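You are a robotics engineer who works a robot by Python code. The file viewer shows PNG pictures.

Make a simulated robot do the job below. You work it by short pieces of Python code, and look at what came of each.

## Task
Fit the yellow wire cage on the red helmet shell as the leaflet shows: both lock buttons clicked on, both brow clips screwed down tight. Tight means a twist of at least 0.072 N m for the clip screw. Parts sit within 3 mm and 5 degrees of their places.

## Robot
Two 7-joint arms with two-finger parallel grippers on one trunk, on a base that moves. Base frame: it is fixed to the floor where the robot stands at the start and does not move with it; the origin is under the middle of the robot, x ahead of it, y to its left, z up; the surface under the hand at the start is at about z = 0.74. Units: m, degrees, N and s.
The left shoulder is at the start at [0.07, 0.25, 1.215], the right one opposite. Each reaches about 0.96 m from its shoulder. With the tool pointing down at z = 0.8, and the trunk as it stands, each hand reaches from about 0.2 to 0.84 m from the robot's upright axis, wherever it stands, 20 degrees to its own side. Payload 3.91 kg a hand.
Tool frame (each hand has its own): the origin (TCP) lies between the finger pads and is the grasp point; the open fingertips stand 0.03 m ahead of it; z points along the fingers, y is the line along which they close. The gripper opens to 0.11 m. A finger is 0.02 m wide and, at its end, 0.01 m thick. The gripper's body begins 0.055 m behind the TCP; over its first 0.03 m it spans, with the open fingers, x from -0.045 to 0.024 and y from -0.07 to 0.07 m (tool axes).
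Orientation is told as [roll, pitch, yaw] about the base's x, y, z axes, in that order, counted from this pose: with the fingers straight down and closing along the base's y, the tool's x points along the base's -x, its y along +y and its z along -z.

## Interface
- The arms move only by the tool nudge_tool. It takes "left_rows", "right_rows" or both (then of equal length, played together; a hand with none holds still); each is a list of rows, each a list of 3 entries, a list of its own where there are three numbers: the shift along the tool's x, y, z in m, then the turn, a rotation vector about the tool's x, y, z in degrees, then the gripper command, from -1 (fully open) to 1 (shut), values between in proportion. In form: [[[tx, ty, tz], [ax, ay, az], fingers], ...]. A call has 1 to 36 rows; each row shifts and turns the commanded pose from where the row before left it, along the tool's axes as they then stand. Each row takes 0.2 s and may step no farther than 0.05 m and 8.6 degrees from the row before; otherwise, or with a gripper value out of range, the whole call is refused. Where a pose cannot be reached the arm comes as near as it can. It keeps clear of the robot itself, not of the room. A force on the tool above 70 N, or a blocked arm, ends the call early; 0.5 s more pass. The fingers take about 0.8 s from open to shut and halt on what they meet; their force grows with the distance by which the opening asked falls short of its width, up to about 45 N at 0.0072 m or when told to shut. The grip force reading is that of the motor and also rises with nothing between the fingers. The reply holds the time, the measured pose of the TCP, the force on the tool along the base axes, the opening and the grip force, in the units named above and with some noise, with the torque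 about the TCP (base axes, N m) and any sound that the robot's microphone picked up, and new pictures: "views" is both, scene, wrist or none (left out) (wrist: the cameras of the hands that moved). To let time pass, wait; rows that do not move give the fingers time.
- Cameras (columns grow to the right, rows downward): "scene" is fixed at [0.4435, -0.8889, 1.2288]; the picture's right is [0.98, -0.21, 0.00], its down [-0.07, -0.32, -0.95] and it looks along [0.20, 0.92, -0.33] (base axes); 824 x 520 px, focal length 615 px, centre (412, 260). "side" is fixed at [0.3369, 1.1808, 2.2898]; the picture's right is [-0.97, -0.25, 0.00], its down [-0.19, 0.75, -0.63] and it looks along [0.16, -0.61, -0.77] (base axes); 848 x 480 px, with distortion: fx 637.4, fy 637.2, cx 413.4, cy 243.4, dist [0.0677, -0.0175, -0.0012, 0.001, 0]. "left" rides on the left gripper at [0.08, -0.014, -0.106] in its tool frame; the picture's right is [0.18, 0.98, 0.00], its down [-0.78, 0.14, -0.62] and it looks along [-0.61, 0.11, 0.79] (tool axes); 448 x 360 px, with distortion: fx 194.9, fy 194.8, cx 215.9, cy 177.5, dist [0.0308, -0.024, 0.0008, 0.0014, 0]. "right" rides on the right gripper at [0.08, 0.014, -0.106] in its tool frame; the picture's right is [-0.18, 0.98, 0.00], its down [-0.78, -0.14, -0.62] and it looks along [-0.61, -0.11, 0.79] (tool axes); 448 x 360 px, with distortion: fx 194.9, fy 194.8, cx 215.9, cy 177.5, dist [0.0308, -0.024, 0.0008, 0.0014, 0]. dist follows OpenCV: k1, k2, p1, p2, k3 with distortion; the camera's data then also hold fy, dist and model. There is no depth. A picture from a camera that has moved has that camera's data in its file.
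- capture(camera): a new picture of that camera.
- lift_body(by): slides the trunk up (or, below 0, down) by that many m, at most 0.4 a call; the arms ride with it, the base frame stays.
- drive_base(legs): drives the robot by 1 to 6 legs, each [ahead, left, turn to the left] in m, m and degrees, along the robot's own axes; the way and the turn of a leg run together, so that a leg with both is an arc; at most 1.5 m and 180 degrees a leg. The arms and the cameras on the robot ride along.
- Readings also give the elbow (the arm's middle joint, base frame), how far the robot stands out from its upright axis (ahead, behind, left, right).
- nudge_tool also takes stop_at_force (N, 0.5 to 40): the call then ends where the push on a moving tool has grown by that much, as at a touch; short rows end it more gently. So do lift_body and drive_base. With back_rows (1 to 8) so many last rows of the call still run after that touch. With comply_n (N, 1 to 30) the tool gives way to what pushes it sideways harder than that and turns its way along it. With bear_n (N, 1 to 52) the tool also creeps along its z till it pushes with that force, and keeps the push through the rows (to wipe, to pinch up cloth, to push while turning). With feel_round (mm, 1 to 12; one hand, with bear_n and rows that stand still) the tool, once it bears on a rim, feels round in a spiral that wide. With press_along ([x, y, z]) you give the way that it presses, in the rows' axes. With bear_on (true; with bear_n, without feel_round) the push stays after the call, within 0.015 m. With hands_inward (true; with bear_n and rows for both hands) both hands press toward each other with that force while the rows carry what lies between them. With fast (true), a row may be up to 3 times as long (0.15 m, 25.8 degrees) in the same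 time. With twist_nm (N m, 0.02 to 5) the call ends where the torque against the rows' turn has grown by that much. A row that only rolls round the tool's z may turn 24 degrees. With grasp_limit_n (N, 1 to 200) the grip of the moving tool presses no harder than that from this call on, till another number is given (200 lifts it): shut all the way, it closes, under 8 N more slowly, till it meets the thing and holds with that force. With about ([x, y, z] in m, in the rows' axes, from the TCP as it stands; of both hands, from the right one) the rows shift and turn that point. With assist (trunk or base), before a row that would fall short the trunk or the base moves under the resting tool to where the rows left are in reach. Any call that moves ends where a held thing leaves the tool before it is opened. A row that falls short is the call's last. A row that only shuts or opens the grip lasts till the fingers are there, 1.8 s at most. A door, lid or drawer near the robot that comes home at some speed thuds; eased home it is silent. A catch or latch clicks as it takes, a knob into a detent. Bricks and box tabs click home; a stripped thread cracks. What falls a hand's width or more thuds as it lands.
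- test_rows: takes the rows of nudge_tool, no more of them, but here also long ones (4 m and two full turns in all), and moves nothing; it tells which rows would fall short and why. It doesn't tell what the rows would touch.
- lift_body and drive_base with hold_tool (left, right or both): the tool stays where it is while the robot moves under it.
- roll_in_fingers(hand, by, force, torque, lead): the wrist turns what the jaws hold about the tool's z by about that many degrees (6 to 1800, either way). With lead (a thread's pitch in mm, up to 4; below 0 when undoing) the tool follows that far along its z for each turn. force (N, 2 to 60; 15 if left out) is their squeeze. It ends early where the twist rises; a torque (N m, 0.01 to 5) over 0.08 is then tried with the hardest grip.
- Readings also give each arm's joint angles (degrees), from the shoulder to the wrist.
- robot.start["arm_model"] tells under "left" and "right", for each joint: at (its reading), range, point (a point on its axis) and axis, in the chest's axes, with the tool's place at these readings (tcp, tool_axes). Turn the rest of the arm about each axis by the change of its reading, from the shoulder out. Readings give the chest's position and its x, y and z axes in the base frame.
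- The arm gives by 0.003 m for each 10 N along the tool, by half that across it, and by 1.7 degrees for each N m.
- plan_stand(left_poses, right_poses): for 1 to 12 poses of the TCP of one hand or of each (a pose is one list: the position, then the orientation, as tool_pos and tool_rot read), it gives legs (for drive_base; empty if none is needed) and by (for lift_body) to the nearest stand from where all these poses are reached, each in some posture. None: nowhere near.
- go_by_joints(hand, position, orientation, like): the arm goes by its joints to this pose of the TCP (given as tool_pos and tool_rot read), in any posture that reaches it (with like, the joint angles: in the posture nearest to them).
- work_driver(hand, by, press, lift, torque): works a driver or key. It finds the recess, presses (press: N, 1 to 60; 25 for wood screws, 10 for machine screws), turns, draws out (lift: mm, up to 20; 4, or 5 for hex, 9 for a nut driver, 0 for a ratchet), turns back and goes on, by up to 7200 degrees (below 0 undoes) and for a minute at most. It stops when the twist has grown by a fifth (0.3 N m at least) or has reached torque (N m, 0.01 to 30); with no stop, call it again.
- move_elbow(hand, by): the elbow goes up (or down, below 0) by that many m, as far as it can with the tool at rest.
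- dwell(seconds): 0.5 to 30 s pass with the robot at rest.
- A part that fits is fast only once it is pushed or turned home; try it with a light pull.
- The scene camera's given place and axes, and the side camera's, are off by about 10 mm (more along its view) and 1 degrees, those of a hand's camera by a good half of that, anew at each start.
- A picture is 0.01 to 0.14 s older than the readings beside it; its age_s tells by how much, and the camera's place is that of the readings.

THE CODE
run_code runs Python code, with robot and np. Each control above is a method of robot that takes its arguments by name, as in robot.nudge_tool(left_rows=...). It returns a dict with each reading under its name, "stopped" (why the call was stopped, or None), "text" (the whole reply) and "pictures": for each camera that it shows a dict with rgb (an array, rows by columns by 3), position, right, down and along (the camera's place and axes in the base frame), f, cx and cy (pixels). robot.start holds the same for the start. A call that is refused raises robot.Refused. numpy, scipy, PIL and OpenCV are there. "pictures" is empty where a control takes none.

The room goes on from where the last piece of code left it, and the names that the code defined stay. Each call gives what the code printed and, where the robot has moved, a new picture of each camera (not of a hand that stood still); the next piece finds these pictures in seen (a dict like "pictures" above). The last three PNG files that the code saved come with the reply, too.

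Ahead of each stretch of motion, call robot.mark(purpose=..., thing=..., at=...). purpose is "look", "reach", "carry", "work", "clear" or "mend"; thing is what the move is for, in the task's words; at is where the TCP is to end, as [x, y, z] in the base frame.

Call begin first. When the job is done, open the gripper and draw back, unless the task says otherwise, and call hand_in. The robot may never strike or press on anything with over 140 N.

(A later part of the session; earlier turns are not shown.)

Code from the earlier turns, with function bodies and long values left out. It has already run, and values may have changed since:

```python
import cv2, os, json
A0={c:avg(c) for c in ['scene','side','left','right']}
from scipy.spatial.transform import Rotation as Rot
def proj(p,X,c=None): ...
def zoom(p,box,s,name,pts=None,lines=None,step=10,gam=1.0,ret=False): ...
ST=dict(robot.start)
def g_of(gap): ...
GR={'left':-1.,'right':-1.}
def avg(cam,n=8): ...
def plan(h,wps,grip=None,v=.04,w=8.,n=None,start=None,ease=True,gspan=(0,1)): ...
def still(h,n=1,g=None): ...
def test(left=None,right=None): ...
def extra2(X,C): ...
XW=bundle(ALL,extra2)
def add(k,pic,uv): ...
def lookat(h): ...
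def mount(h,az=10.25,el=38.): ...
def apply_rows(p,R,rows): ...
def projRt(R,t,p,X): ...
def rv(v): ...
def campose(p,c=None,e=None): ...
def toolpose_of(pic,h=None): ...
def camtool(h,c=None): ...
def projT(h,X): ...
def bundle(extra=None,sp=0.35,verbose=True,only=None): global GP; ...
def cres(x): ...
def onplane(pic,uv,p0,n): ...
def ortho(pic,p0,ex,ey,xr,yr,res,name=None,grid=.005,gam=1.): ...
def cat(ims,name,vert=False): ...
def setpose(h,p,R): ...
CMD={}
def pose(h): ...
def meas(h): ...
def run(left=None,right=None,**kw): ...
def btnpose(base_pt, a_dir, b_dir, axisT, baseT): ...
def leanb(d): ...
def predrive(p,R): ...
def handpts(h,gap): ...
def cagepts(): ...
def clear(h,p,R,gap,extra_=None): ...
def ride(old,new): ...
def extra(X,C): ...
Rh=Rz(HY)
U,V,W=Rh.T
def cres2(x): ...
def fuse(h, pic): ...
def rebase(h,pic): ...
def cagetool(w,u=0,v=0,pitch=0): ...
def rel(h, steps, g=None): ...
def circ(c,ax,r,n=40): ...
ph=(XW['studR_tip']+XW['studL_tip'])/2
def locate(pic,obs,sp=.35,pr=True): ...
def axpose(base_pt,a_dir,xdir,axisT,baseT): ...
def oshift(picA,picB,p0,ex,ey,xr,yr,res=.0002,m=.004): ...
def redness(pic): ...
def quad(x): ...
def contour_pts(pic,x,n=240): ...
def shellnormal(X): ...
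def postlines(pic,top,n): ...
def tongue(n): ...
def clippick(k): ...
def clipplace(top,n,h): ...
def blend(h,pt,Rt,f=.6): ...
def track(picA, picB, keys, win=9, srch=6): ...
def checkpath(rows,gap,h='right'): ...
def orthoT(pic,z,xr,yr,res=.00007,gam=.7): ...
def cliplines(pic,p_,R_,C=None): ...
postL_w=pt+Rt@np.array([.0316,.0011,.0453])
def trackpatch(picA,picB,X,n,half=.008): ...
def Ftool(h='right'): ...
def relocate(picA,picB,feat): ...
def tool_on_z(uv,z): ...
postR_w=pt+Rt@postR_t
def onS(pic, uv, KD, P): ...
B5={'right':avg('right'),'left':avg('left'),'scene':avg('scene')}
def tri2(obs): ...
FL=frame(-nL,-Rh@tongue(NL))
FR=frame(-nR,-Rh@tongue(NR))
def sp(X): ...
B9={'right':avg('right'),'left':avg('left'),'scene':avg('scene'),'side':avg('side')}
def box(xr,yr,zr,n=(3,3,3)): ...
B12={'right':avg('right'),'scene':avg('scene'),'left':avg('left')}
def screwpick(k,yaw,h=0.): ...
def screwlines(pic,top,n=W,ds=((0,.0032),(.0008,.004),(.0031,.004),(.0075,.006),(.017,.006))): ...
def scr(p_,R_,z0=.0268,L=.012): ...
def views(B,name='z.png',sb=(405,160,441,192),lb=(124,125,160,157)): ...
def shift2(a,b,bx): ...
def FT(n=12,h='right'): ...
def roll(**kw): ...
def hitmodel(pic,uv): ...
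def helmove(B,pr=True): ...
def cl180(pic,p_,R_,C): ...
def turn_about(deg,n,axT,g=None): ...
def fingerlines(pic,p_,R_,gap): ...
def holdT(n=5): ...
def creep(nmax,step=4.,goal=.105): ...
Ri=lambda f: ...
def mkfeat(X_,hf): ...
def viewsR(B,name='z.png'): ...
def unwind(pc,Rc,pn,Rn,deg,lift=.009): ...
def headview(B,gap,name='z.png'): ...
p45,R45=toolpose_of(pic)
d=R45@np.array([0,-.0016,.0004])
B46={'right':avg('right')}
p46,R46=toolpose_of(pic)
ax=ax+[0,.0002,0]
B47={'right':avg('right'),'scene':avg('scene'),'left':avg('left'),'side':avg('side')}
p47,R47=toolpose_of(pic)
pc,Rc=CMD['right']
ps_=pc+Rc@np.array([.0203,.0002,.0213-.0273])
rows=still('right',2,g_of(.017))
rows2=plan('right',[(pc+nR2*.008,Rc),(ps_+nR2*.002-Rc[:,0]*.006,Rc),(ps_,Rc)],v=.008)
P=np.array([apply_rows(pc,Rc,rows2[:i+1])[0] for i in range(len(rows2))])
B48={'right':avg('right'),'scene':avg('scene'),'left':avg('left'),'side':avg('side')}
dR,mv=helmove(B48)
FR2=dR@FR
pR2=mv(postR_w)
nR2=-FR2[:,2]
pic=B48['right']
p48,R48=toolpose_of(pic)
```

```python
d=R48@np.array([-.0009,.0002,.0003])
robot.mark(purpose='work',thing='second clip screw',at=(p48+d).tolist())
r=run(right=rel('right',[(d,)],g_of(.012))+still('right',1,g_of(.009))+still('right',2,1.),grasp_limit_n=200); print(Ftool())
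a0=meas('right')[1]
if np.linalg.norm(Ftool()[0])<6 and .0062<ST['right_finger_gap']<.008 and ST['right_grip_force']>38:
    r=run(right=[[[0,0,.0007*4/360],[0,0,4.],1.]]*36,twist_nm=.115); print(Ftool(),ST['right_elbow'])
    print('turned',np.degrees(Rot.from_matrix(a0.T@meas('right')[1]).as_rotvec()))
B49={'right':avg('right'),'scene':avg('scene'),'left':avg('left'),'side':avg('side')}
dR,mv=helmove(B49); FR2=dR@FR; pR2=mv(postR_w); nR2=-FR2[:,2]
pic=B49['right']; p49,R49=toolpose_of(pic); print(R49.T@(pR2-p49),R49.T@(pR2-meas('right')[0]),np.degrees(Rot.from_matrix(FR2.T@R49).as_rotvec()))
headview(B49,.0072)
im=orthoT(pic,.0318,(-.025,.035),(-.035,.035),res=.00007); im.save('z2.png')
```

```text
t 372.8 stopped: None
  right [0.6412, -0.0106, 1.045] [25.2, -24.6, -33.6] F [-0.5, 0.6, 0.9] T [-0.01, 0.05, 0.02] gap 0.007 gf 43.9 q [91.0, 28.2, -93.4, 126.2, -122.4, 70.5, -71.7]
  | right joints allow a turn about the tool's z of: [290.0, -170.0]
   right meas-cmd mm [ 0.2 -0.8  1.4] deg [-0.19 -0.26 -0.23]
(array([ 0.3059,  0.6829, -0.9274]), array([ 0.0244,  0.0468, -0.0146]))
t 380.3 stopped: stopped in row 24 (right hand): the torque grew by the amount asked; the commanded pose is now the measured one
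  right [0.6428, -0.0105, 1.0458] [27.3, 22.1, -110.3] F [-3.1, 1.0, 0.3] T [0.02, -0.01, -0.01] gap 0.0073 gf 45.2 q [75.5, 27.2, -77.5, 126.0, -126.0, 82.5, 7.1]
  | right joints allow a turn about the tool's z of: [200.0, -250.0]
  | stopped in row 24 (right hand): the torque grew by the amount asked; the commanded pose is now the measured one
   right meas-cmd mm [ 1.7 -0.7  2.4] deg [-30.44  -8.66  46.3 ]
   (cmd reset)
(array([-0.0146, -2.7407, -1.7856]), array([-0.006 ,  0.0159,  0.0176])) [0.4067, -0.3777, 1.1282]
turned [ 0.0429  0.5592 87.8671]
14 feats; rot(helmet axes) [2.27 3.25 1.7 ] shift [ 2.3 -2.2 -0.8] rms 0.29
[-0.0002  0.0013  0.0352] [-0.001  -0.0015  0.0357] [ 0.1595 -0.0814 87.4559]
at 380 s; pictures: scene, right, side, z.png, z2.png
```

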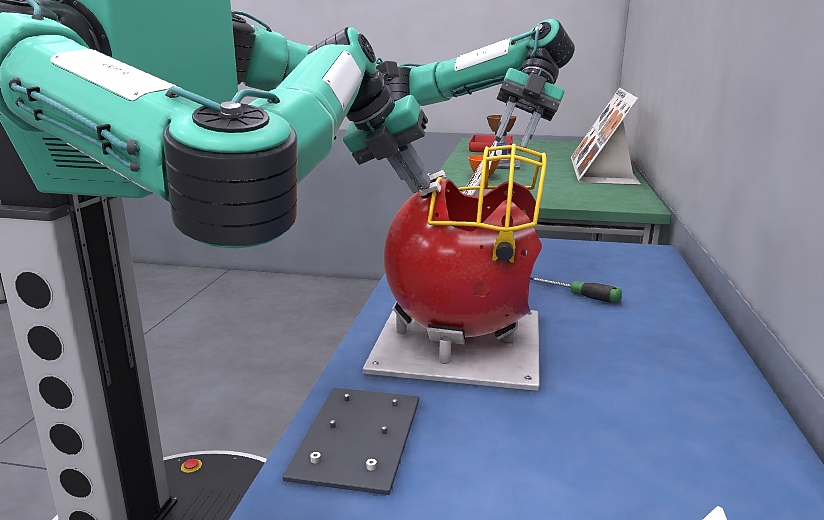

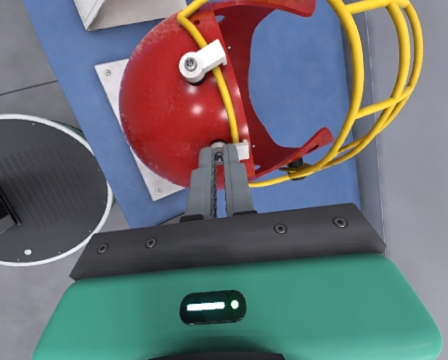

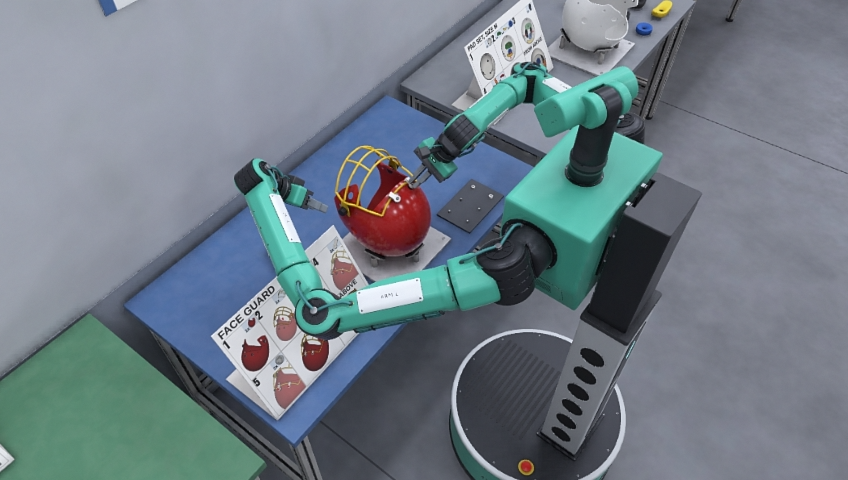

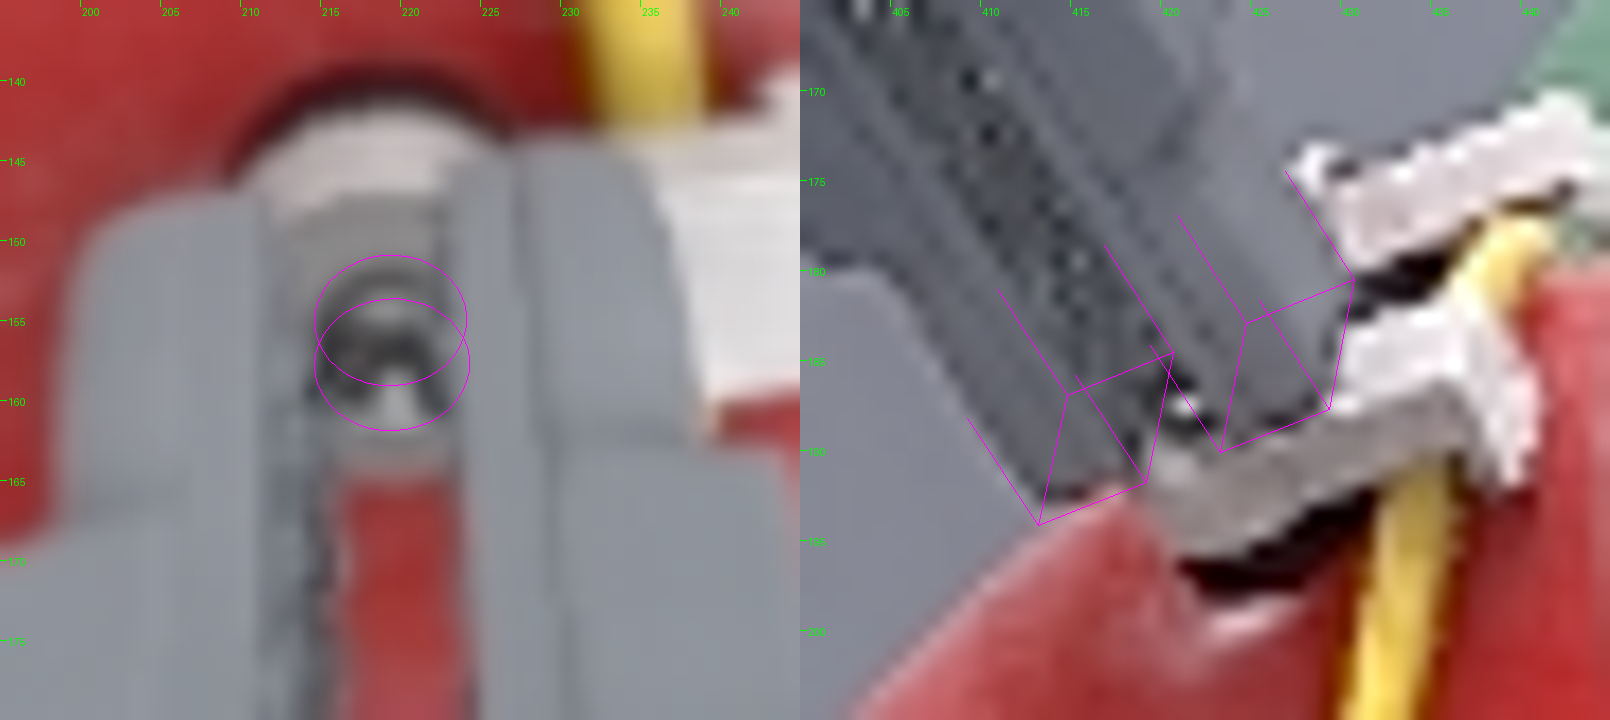

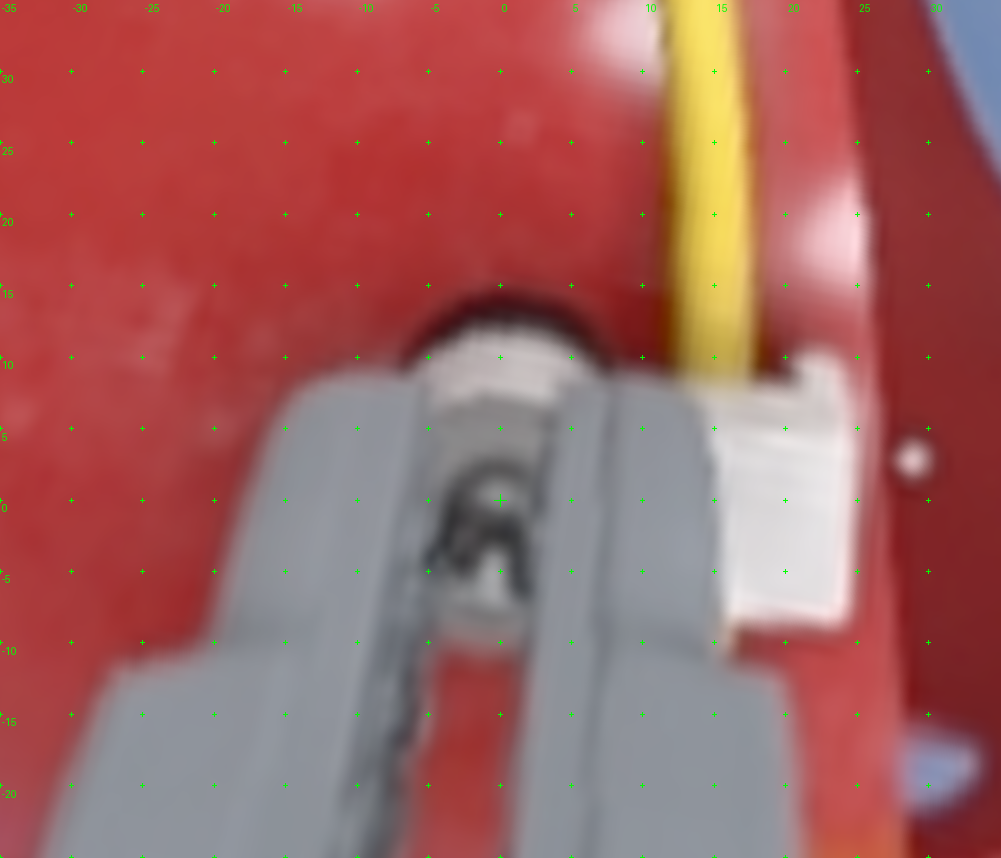

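```python
o=creep(4,step=4.,goal=.10)
```

```text
380.8 F [ 1.6 -0.3 -2.1] T [ 0.021  0.033 -0.132] gap 0.0073 []
381.4 F [ 0.2 -0.  -0.6] T [-0.009 -0.056 -0.103] gap 0.0074 []
381.9 F [ 0.6 -0.2 -0.1] T [-0.013 -0.061 -0.057] gap 0.0074 []
382.5 F [-0.8 -1.5 -0.2] T [ 0.101 -0.018 -0.094] gap 0.0074 []
mean 0.096
at 383 s; pictures: scene, right, side
```

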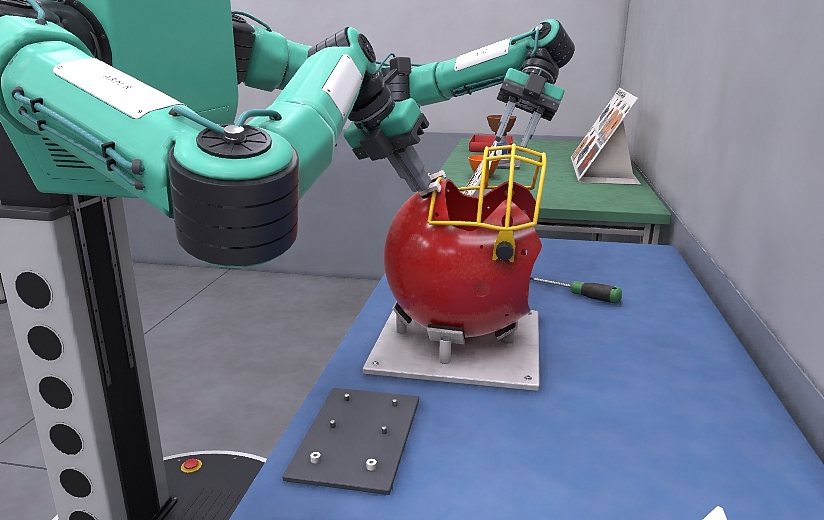

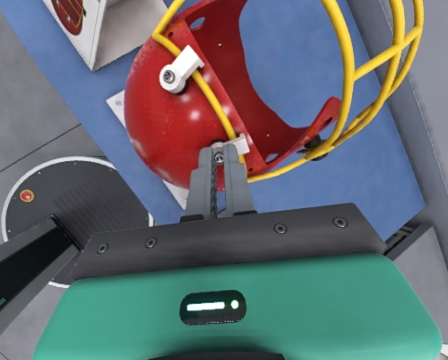

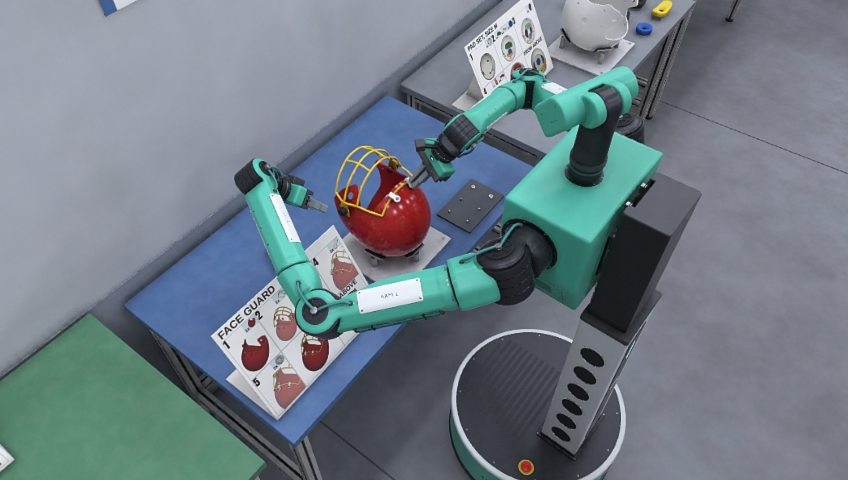

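```python
pc,Rc=CMD['right']; n_=-Rc[:,2]
pe=pc+n_*.085
robot.mark(purpose='clear',thing='second clip screw',at=pe.tolist())
rows=still('right',2,g_of(.017)); GR['right']=g_of(.017)
rows+=plan('right',[(pe,Rc)],grip=g_of(.06),v=.018,gspan=(.25,1))
test(right=rows)
r=run(right=rows)
B50={'right':avg('right'),'scene':avg('scene'),'left':avg('left'),'side':avg('side')}
dR,mv=helmove(B50); FR2=dR@FR; FL2=dR@FL; pR2=mv(postR_w); pL2=mv(postL_w)
pic=B50['right']
ctR=pR2-FR2[:,2]*.004; ctL=pL2-FL2[:,2]*.004
def both(pic): return cliplines(pic,ctR,FR2,np.zeros(3))+cliplines(pic,ctL,FL2,np.zeros(3))
print(proj(pic,ctR),proj(pic,ctL))
zoom(pic,(160,40,290,150),9,'z.png',gam=.8,lines=both(pic))
cat([zoom(B50['scene'],(410,163,452,203),20,None,gam=.8,ret=True,step=5,lines=both(B50['scene'])),zoom(B50['left'],(132,128,174,174),18,None,gam=.8,ret=True,step=5,lines=both(B50['left']))],'z2.png')
cat([zoom(B50['scene'],(375,130,560,350),4,None,ret=True,step=20),zoom(B50['left'],(120,30,300,250),4,None,ret=True,step=20)],'z3.png')
```

```text
every row is in reach
t 384.9 stopped: None
  right [0.5934, -0.0237, 1.1137] [20.4, 28.8, -126.4] F [0.2, -0.5, -0.2] T [0.01, 0.0, -0.01] gap 0.0604 gf 0.1 q [78.2, 29.2, -67.2, 133.5, -116.7, 91.7, 24.8]
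  | right joints allow a turn about the tool's z of: [160.0, -210.0]
   right meas-cmd mm [-3.  -0.1 -2.1] deg [ 0.11 -0.18  0.06]
15 feats; rot(helmet axes) [2.35 3.3  1.61] shift [ 2.1 -2.1 -0.8] rms 0.28
[219.6103 116.9654] [184.9777  60.905 ]
at 385 s; pictures: scene, right, side, z.png, z2.png, z3.png
```

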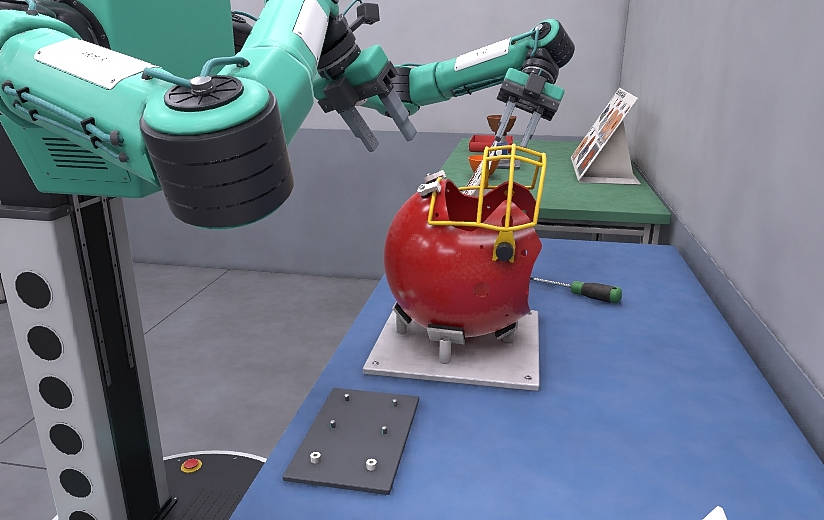

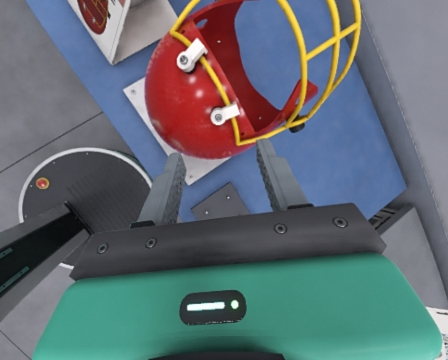

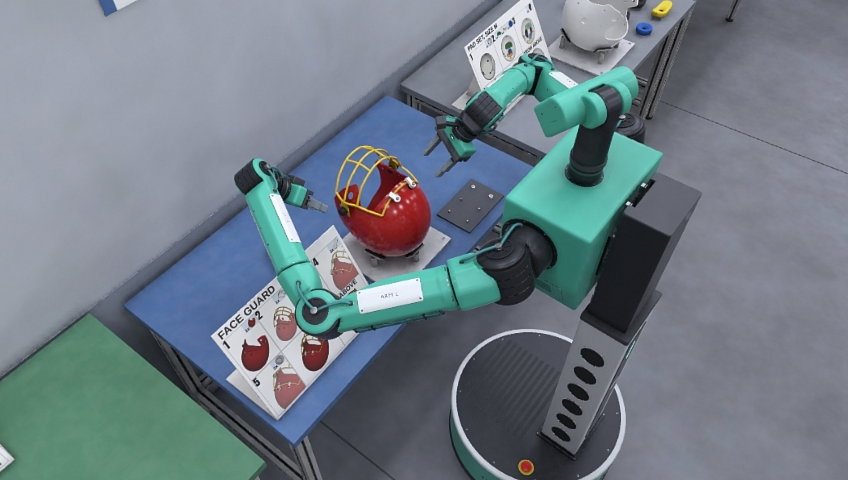

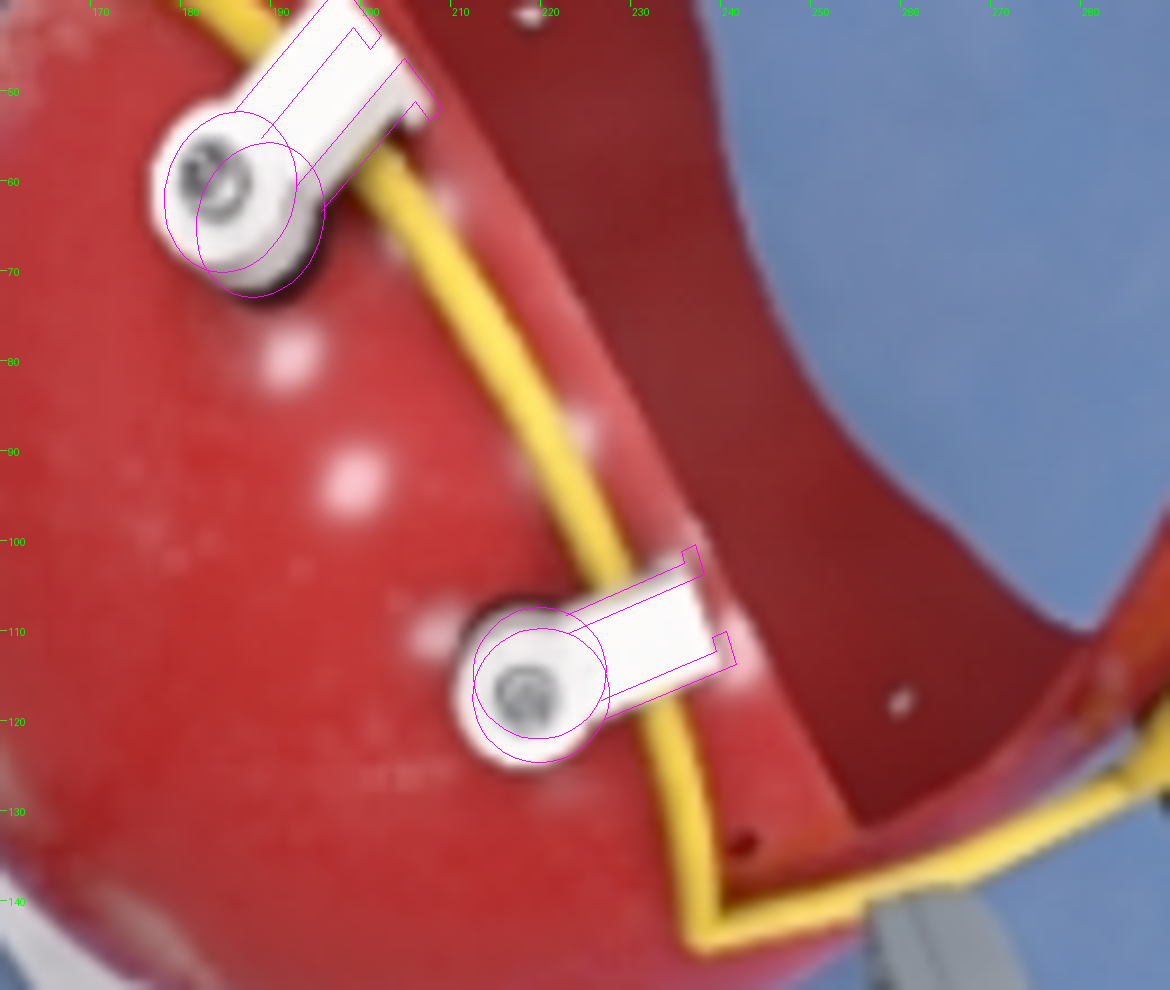

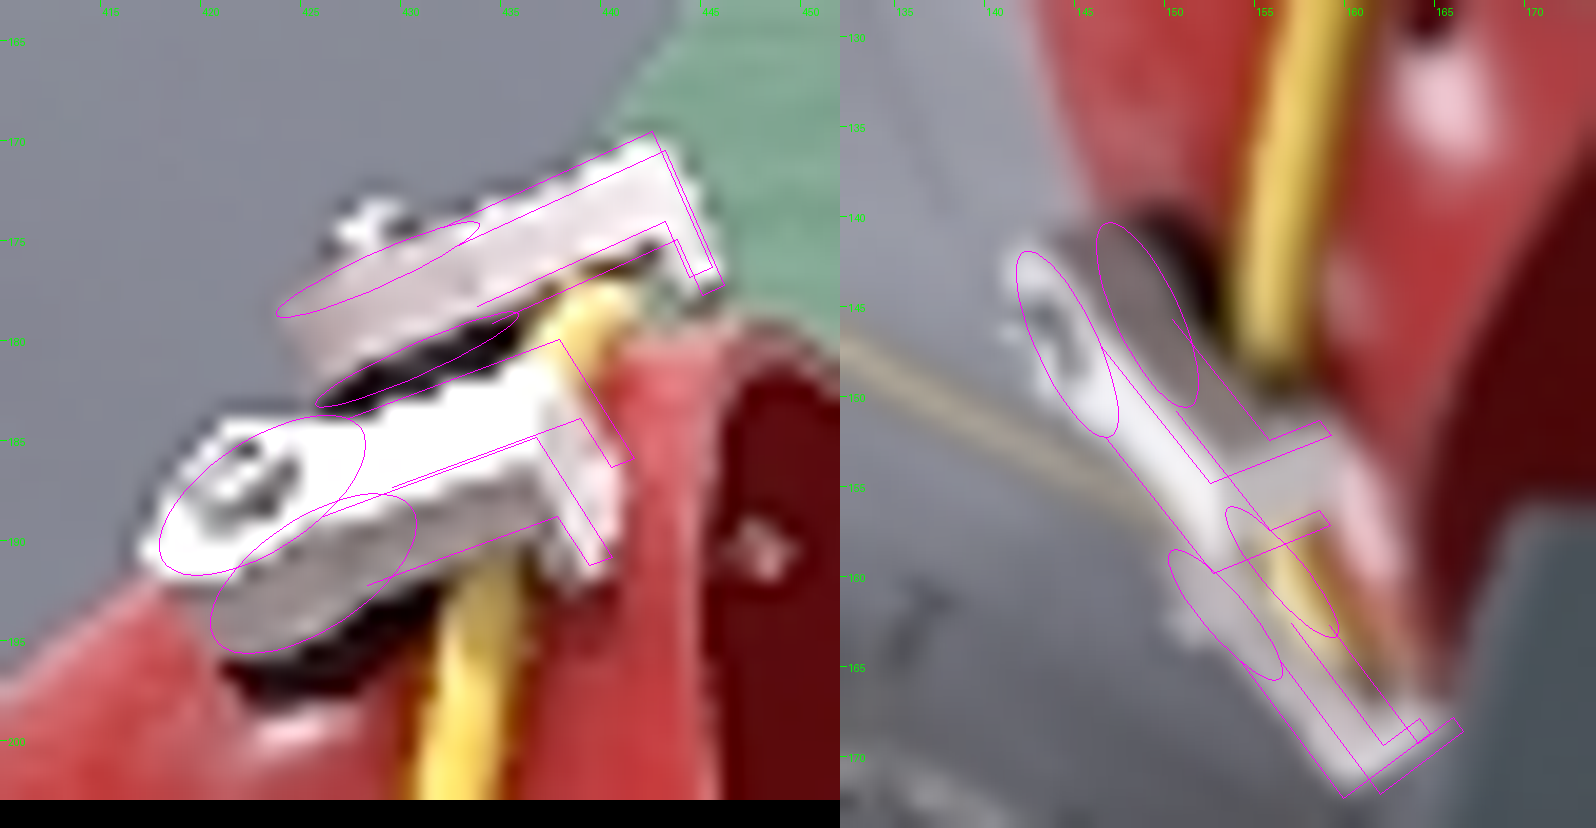

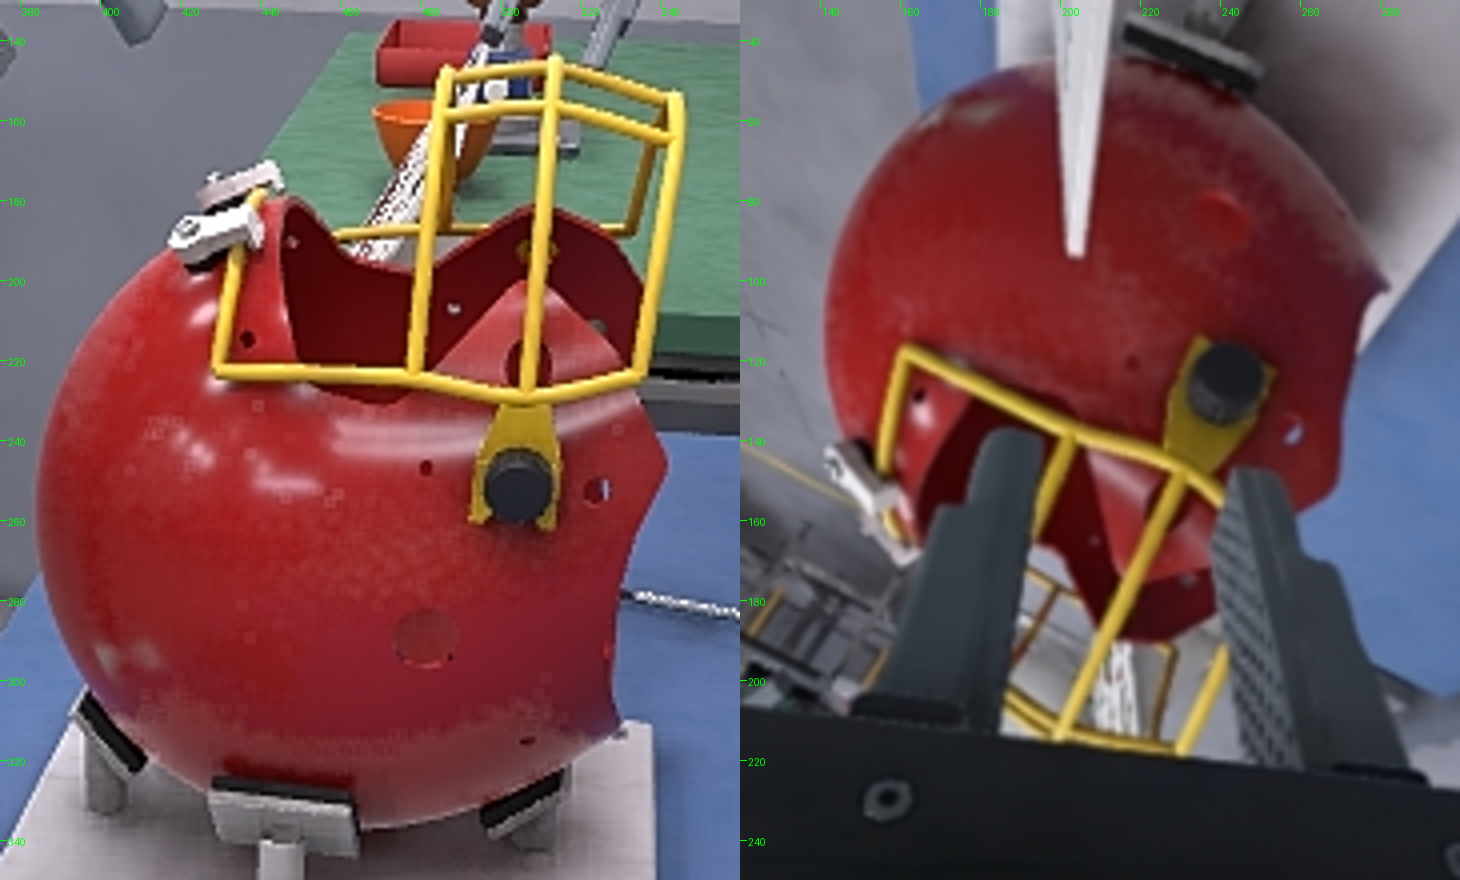

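```python
def around(pic,X_,h=22,s=10):
    u_,v_=np.round(proj(pic,X_)).astype(int); return zoom(pic,(u_-h,v_-h,u_+h,v_+h),s,None,gam=.7,ret=True)
bR=ph+Rh@np.array([0,-.118,0]); bL=ph+Rh@np.array([0,.118,0])
def btn(pic,s_,f_): return [proj(pic,np.array([f_(x_) for x_ in circ(ph+Rh@np.array([0,s_*y_,0]),V,.0125)]))+.5 for y_ in (.112,.127)]
idf=lambda X_:X_
row1=[around(B5['right'],bR),around(B47['right'],mv(bR)),around(B12['scene'],bR),around(B50['scene'],mv(bR))]
row2=[around(B9['side'],bL,14,15.7),around(B50['side'],mv(bL),14,15.7),around(B12['left'],bL),around(B50['left'],mv(bL))]
cat(row1,'z.png'); cat(row2,'z2.png')
# relative motion of buttons and cage against the shell
for c_,Ra,Xs in (('side',B9,[('btnL',bL+V*.005)]),('left',B12,[('btnL',bL+V*.005),('holeL1',XW['holeL1']),('holeL2',XW['holeL2'])]),('scene',B12,[('btnR',bR-V*.005)])):
    for nm,X_ in Xs:
        u_,v_=proj(Ra[c_],X_)+.5; h_=6 if c_=='side' else (10 if 'btn' in nm else 4); bx=(int(u_-h_),int(v_-h_),int(u_+h_),int(v_+h_)); m_=9
        up=lambda I: cv2.resize(I,None,fx=8,fy=8,interpolation=cv2.INTER_CUBIC)
        M=cv2.matchTemplate(up(B50[c_]['rgb'][bx[1]-m_:bx[3]+m_,bx[0]-m_:bx[2]+m_]),up(Ra[c_]['rgb'][bx[1]:bx[3],bx[0]:bx[2]]),cv2.TM_CCOEFF_NORMED); _,sc_,_,l_=cv2.minMaxLoc(M)
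        print(c_,nm,round(sc_,2),(np.array(l_)/8-m_-(proj(Ra[c_],mv(X_))-proj(Ra[c_],X_))).round(2))
cat([zoom(P_,(280,100,680,500),2.2,None,ret=True,step=50) for P_ in (A0['scene'],B50['scene'])],'z3.png')
```

```text
side btnL 0.99 [-0.36  0.13]
left btnL 0.95 [-0.06 -0.43]
left holeL1 0.95 [-0.03  0.01]
left holeL2 0.88 [-0.49 -0.97]
scene btnR 0.91 [-0.63 -0.74]
at 385 s; pictures: z.png, z2.png, z3.png
```

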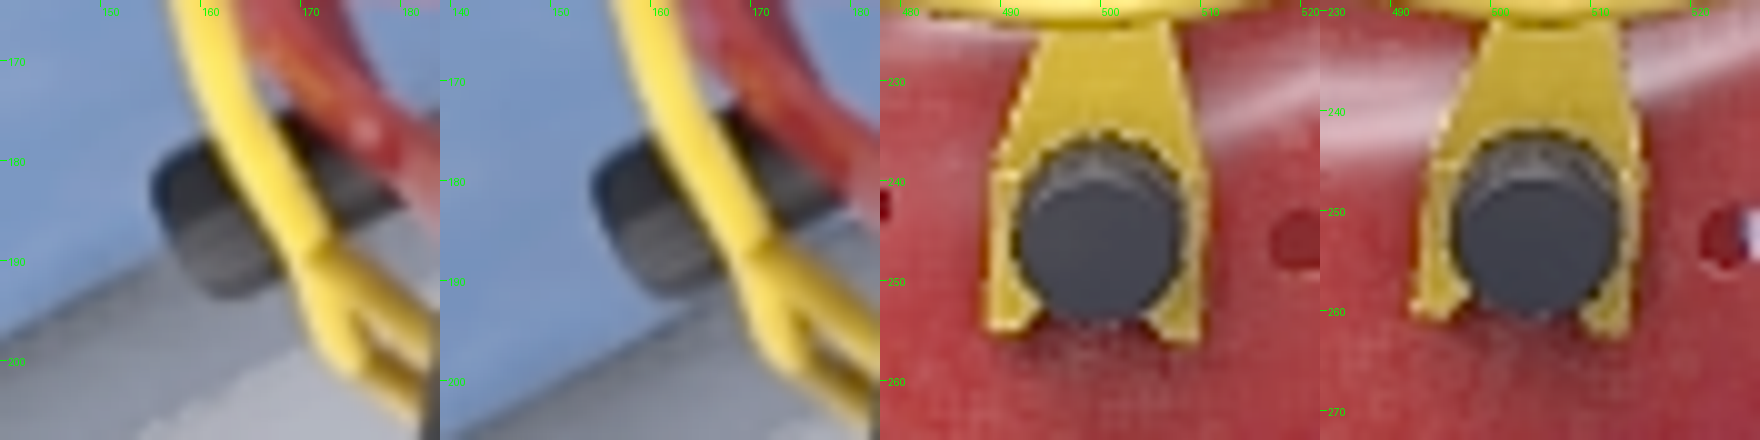

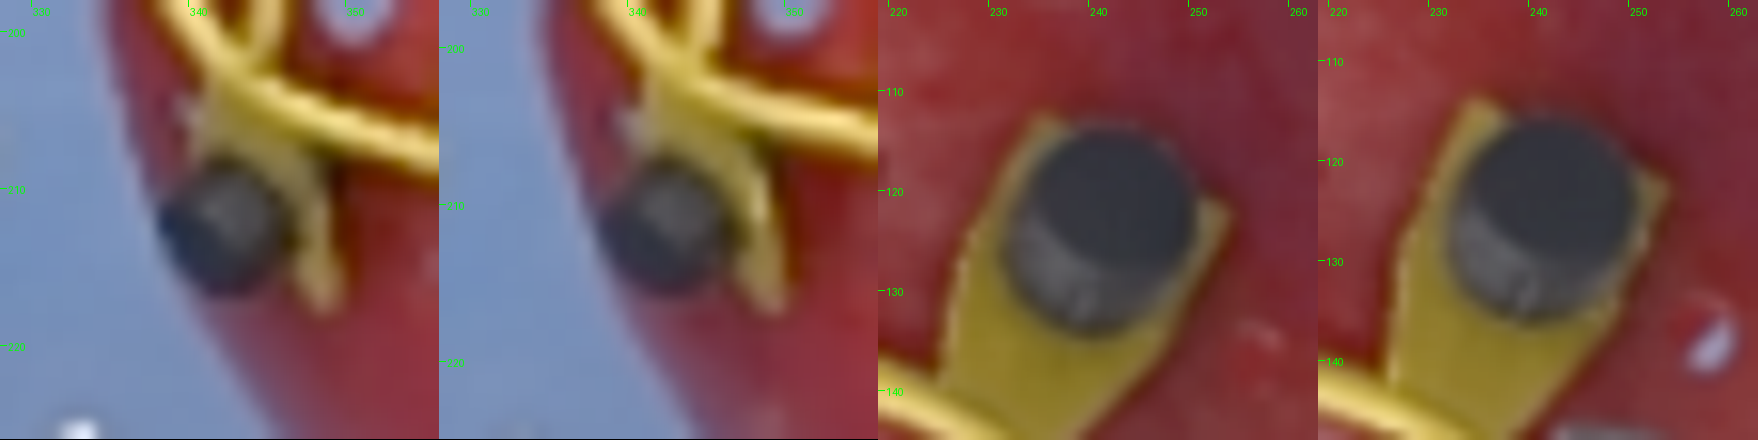

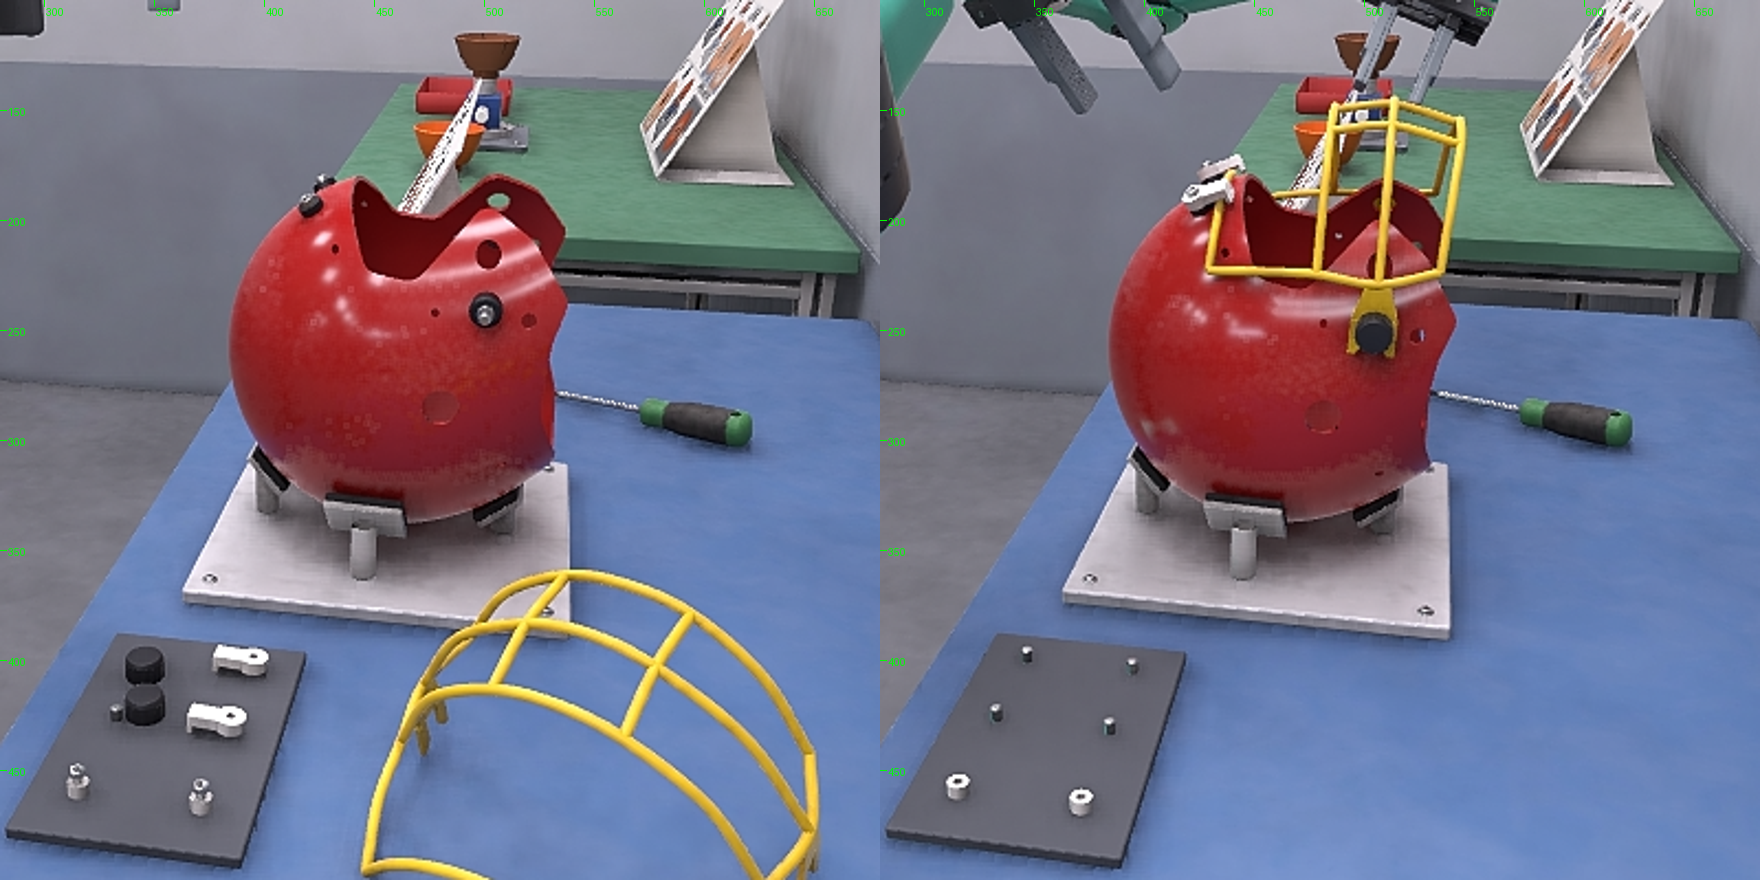

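Request:
hand_in()

```text
Handed in.
```

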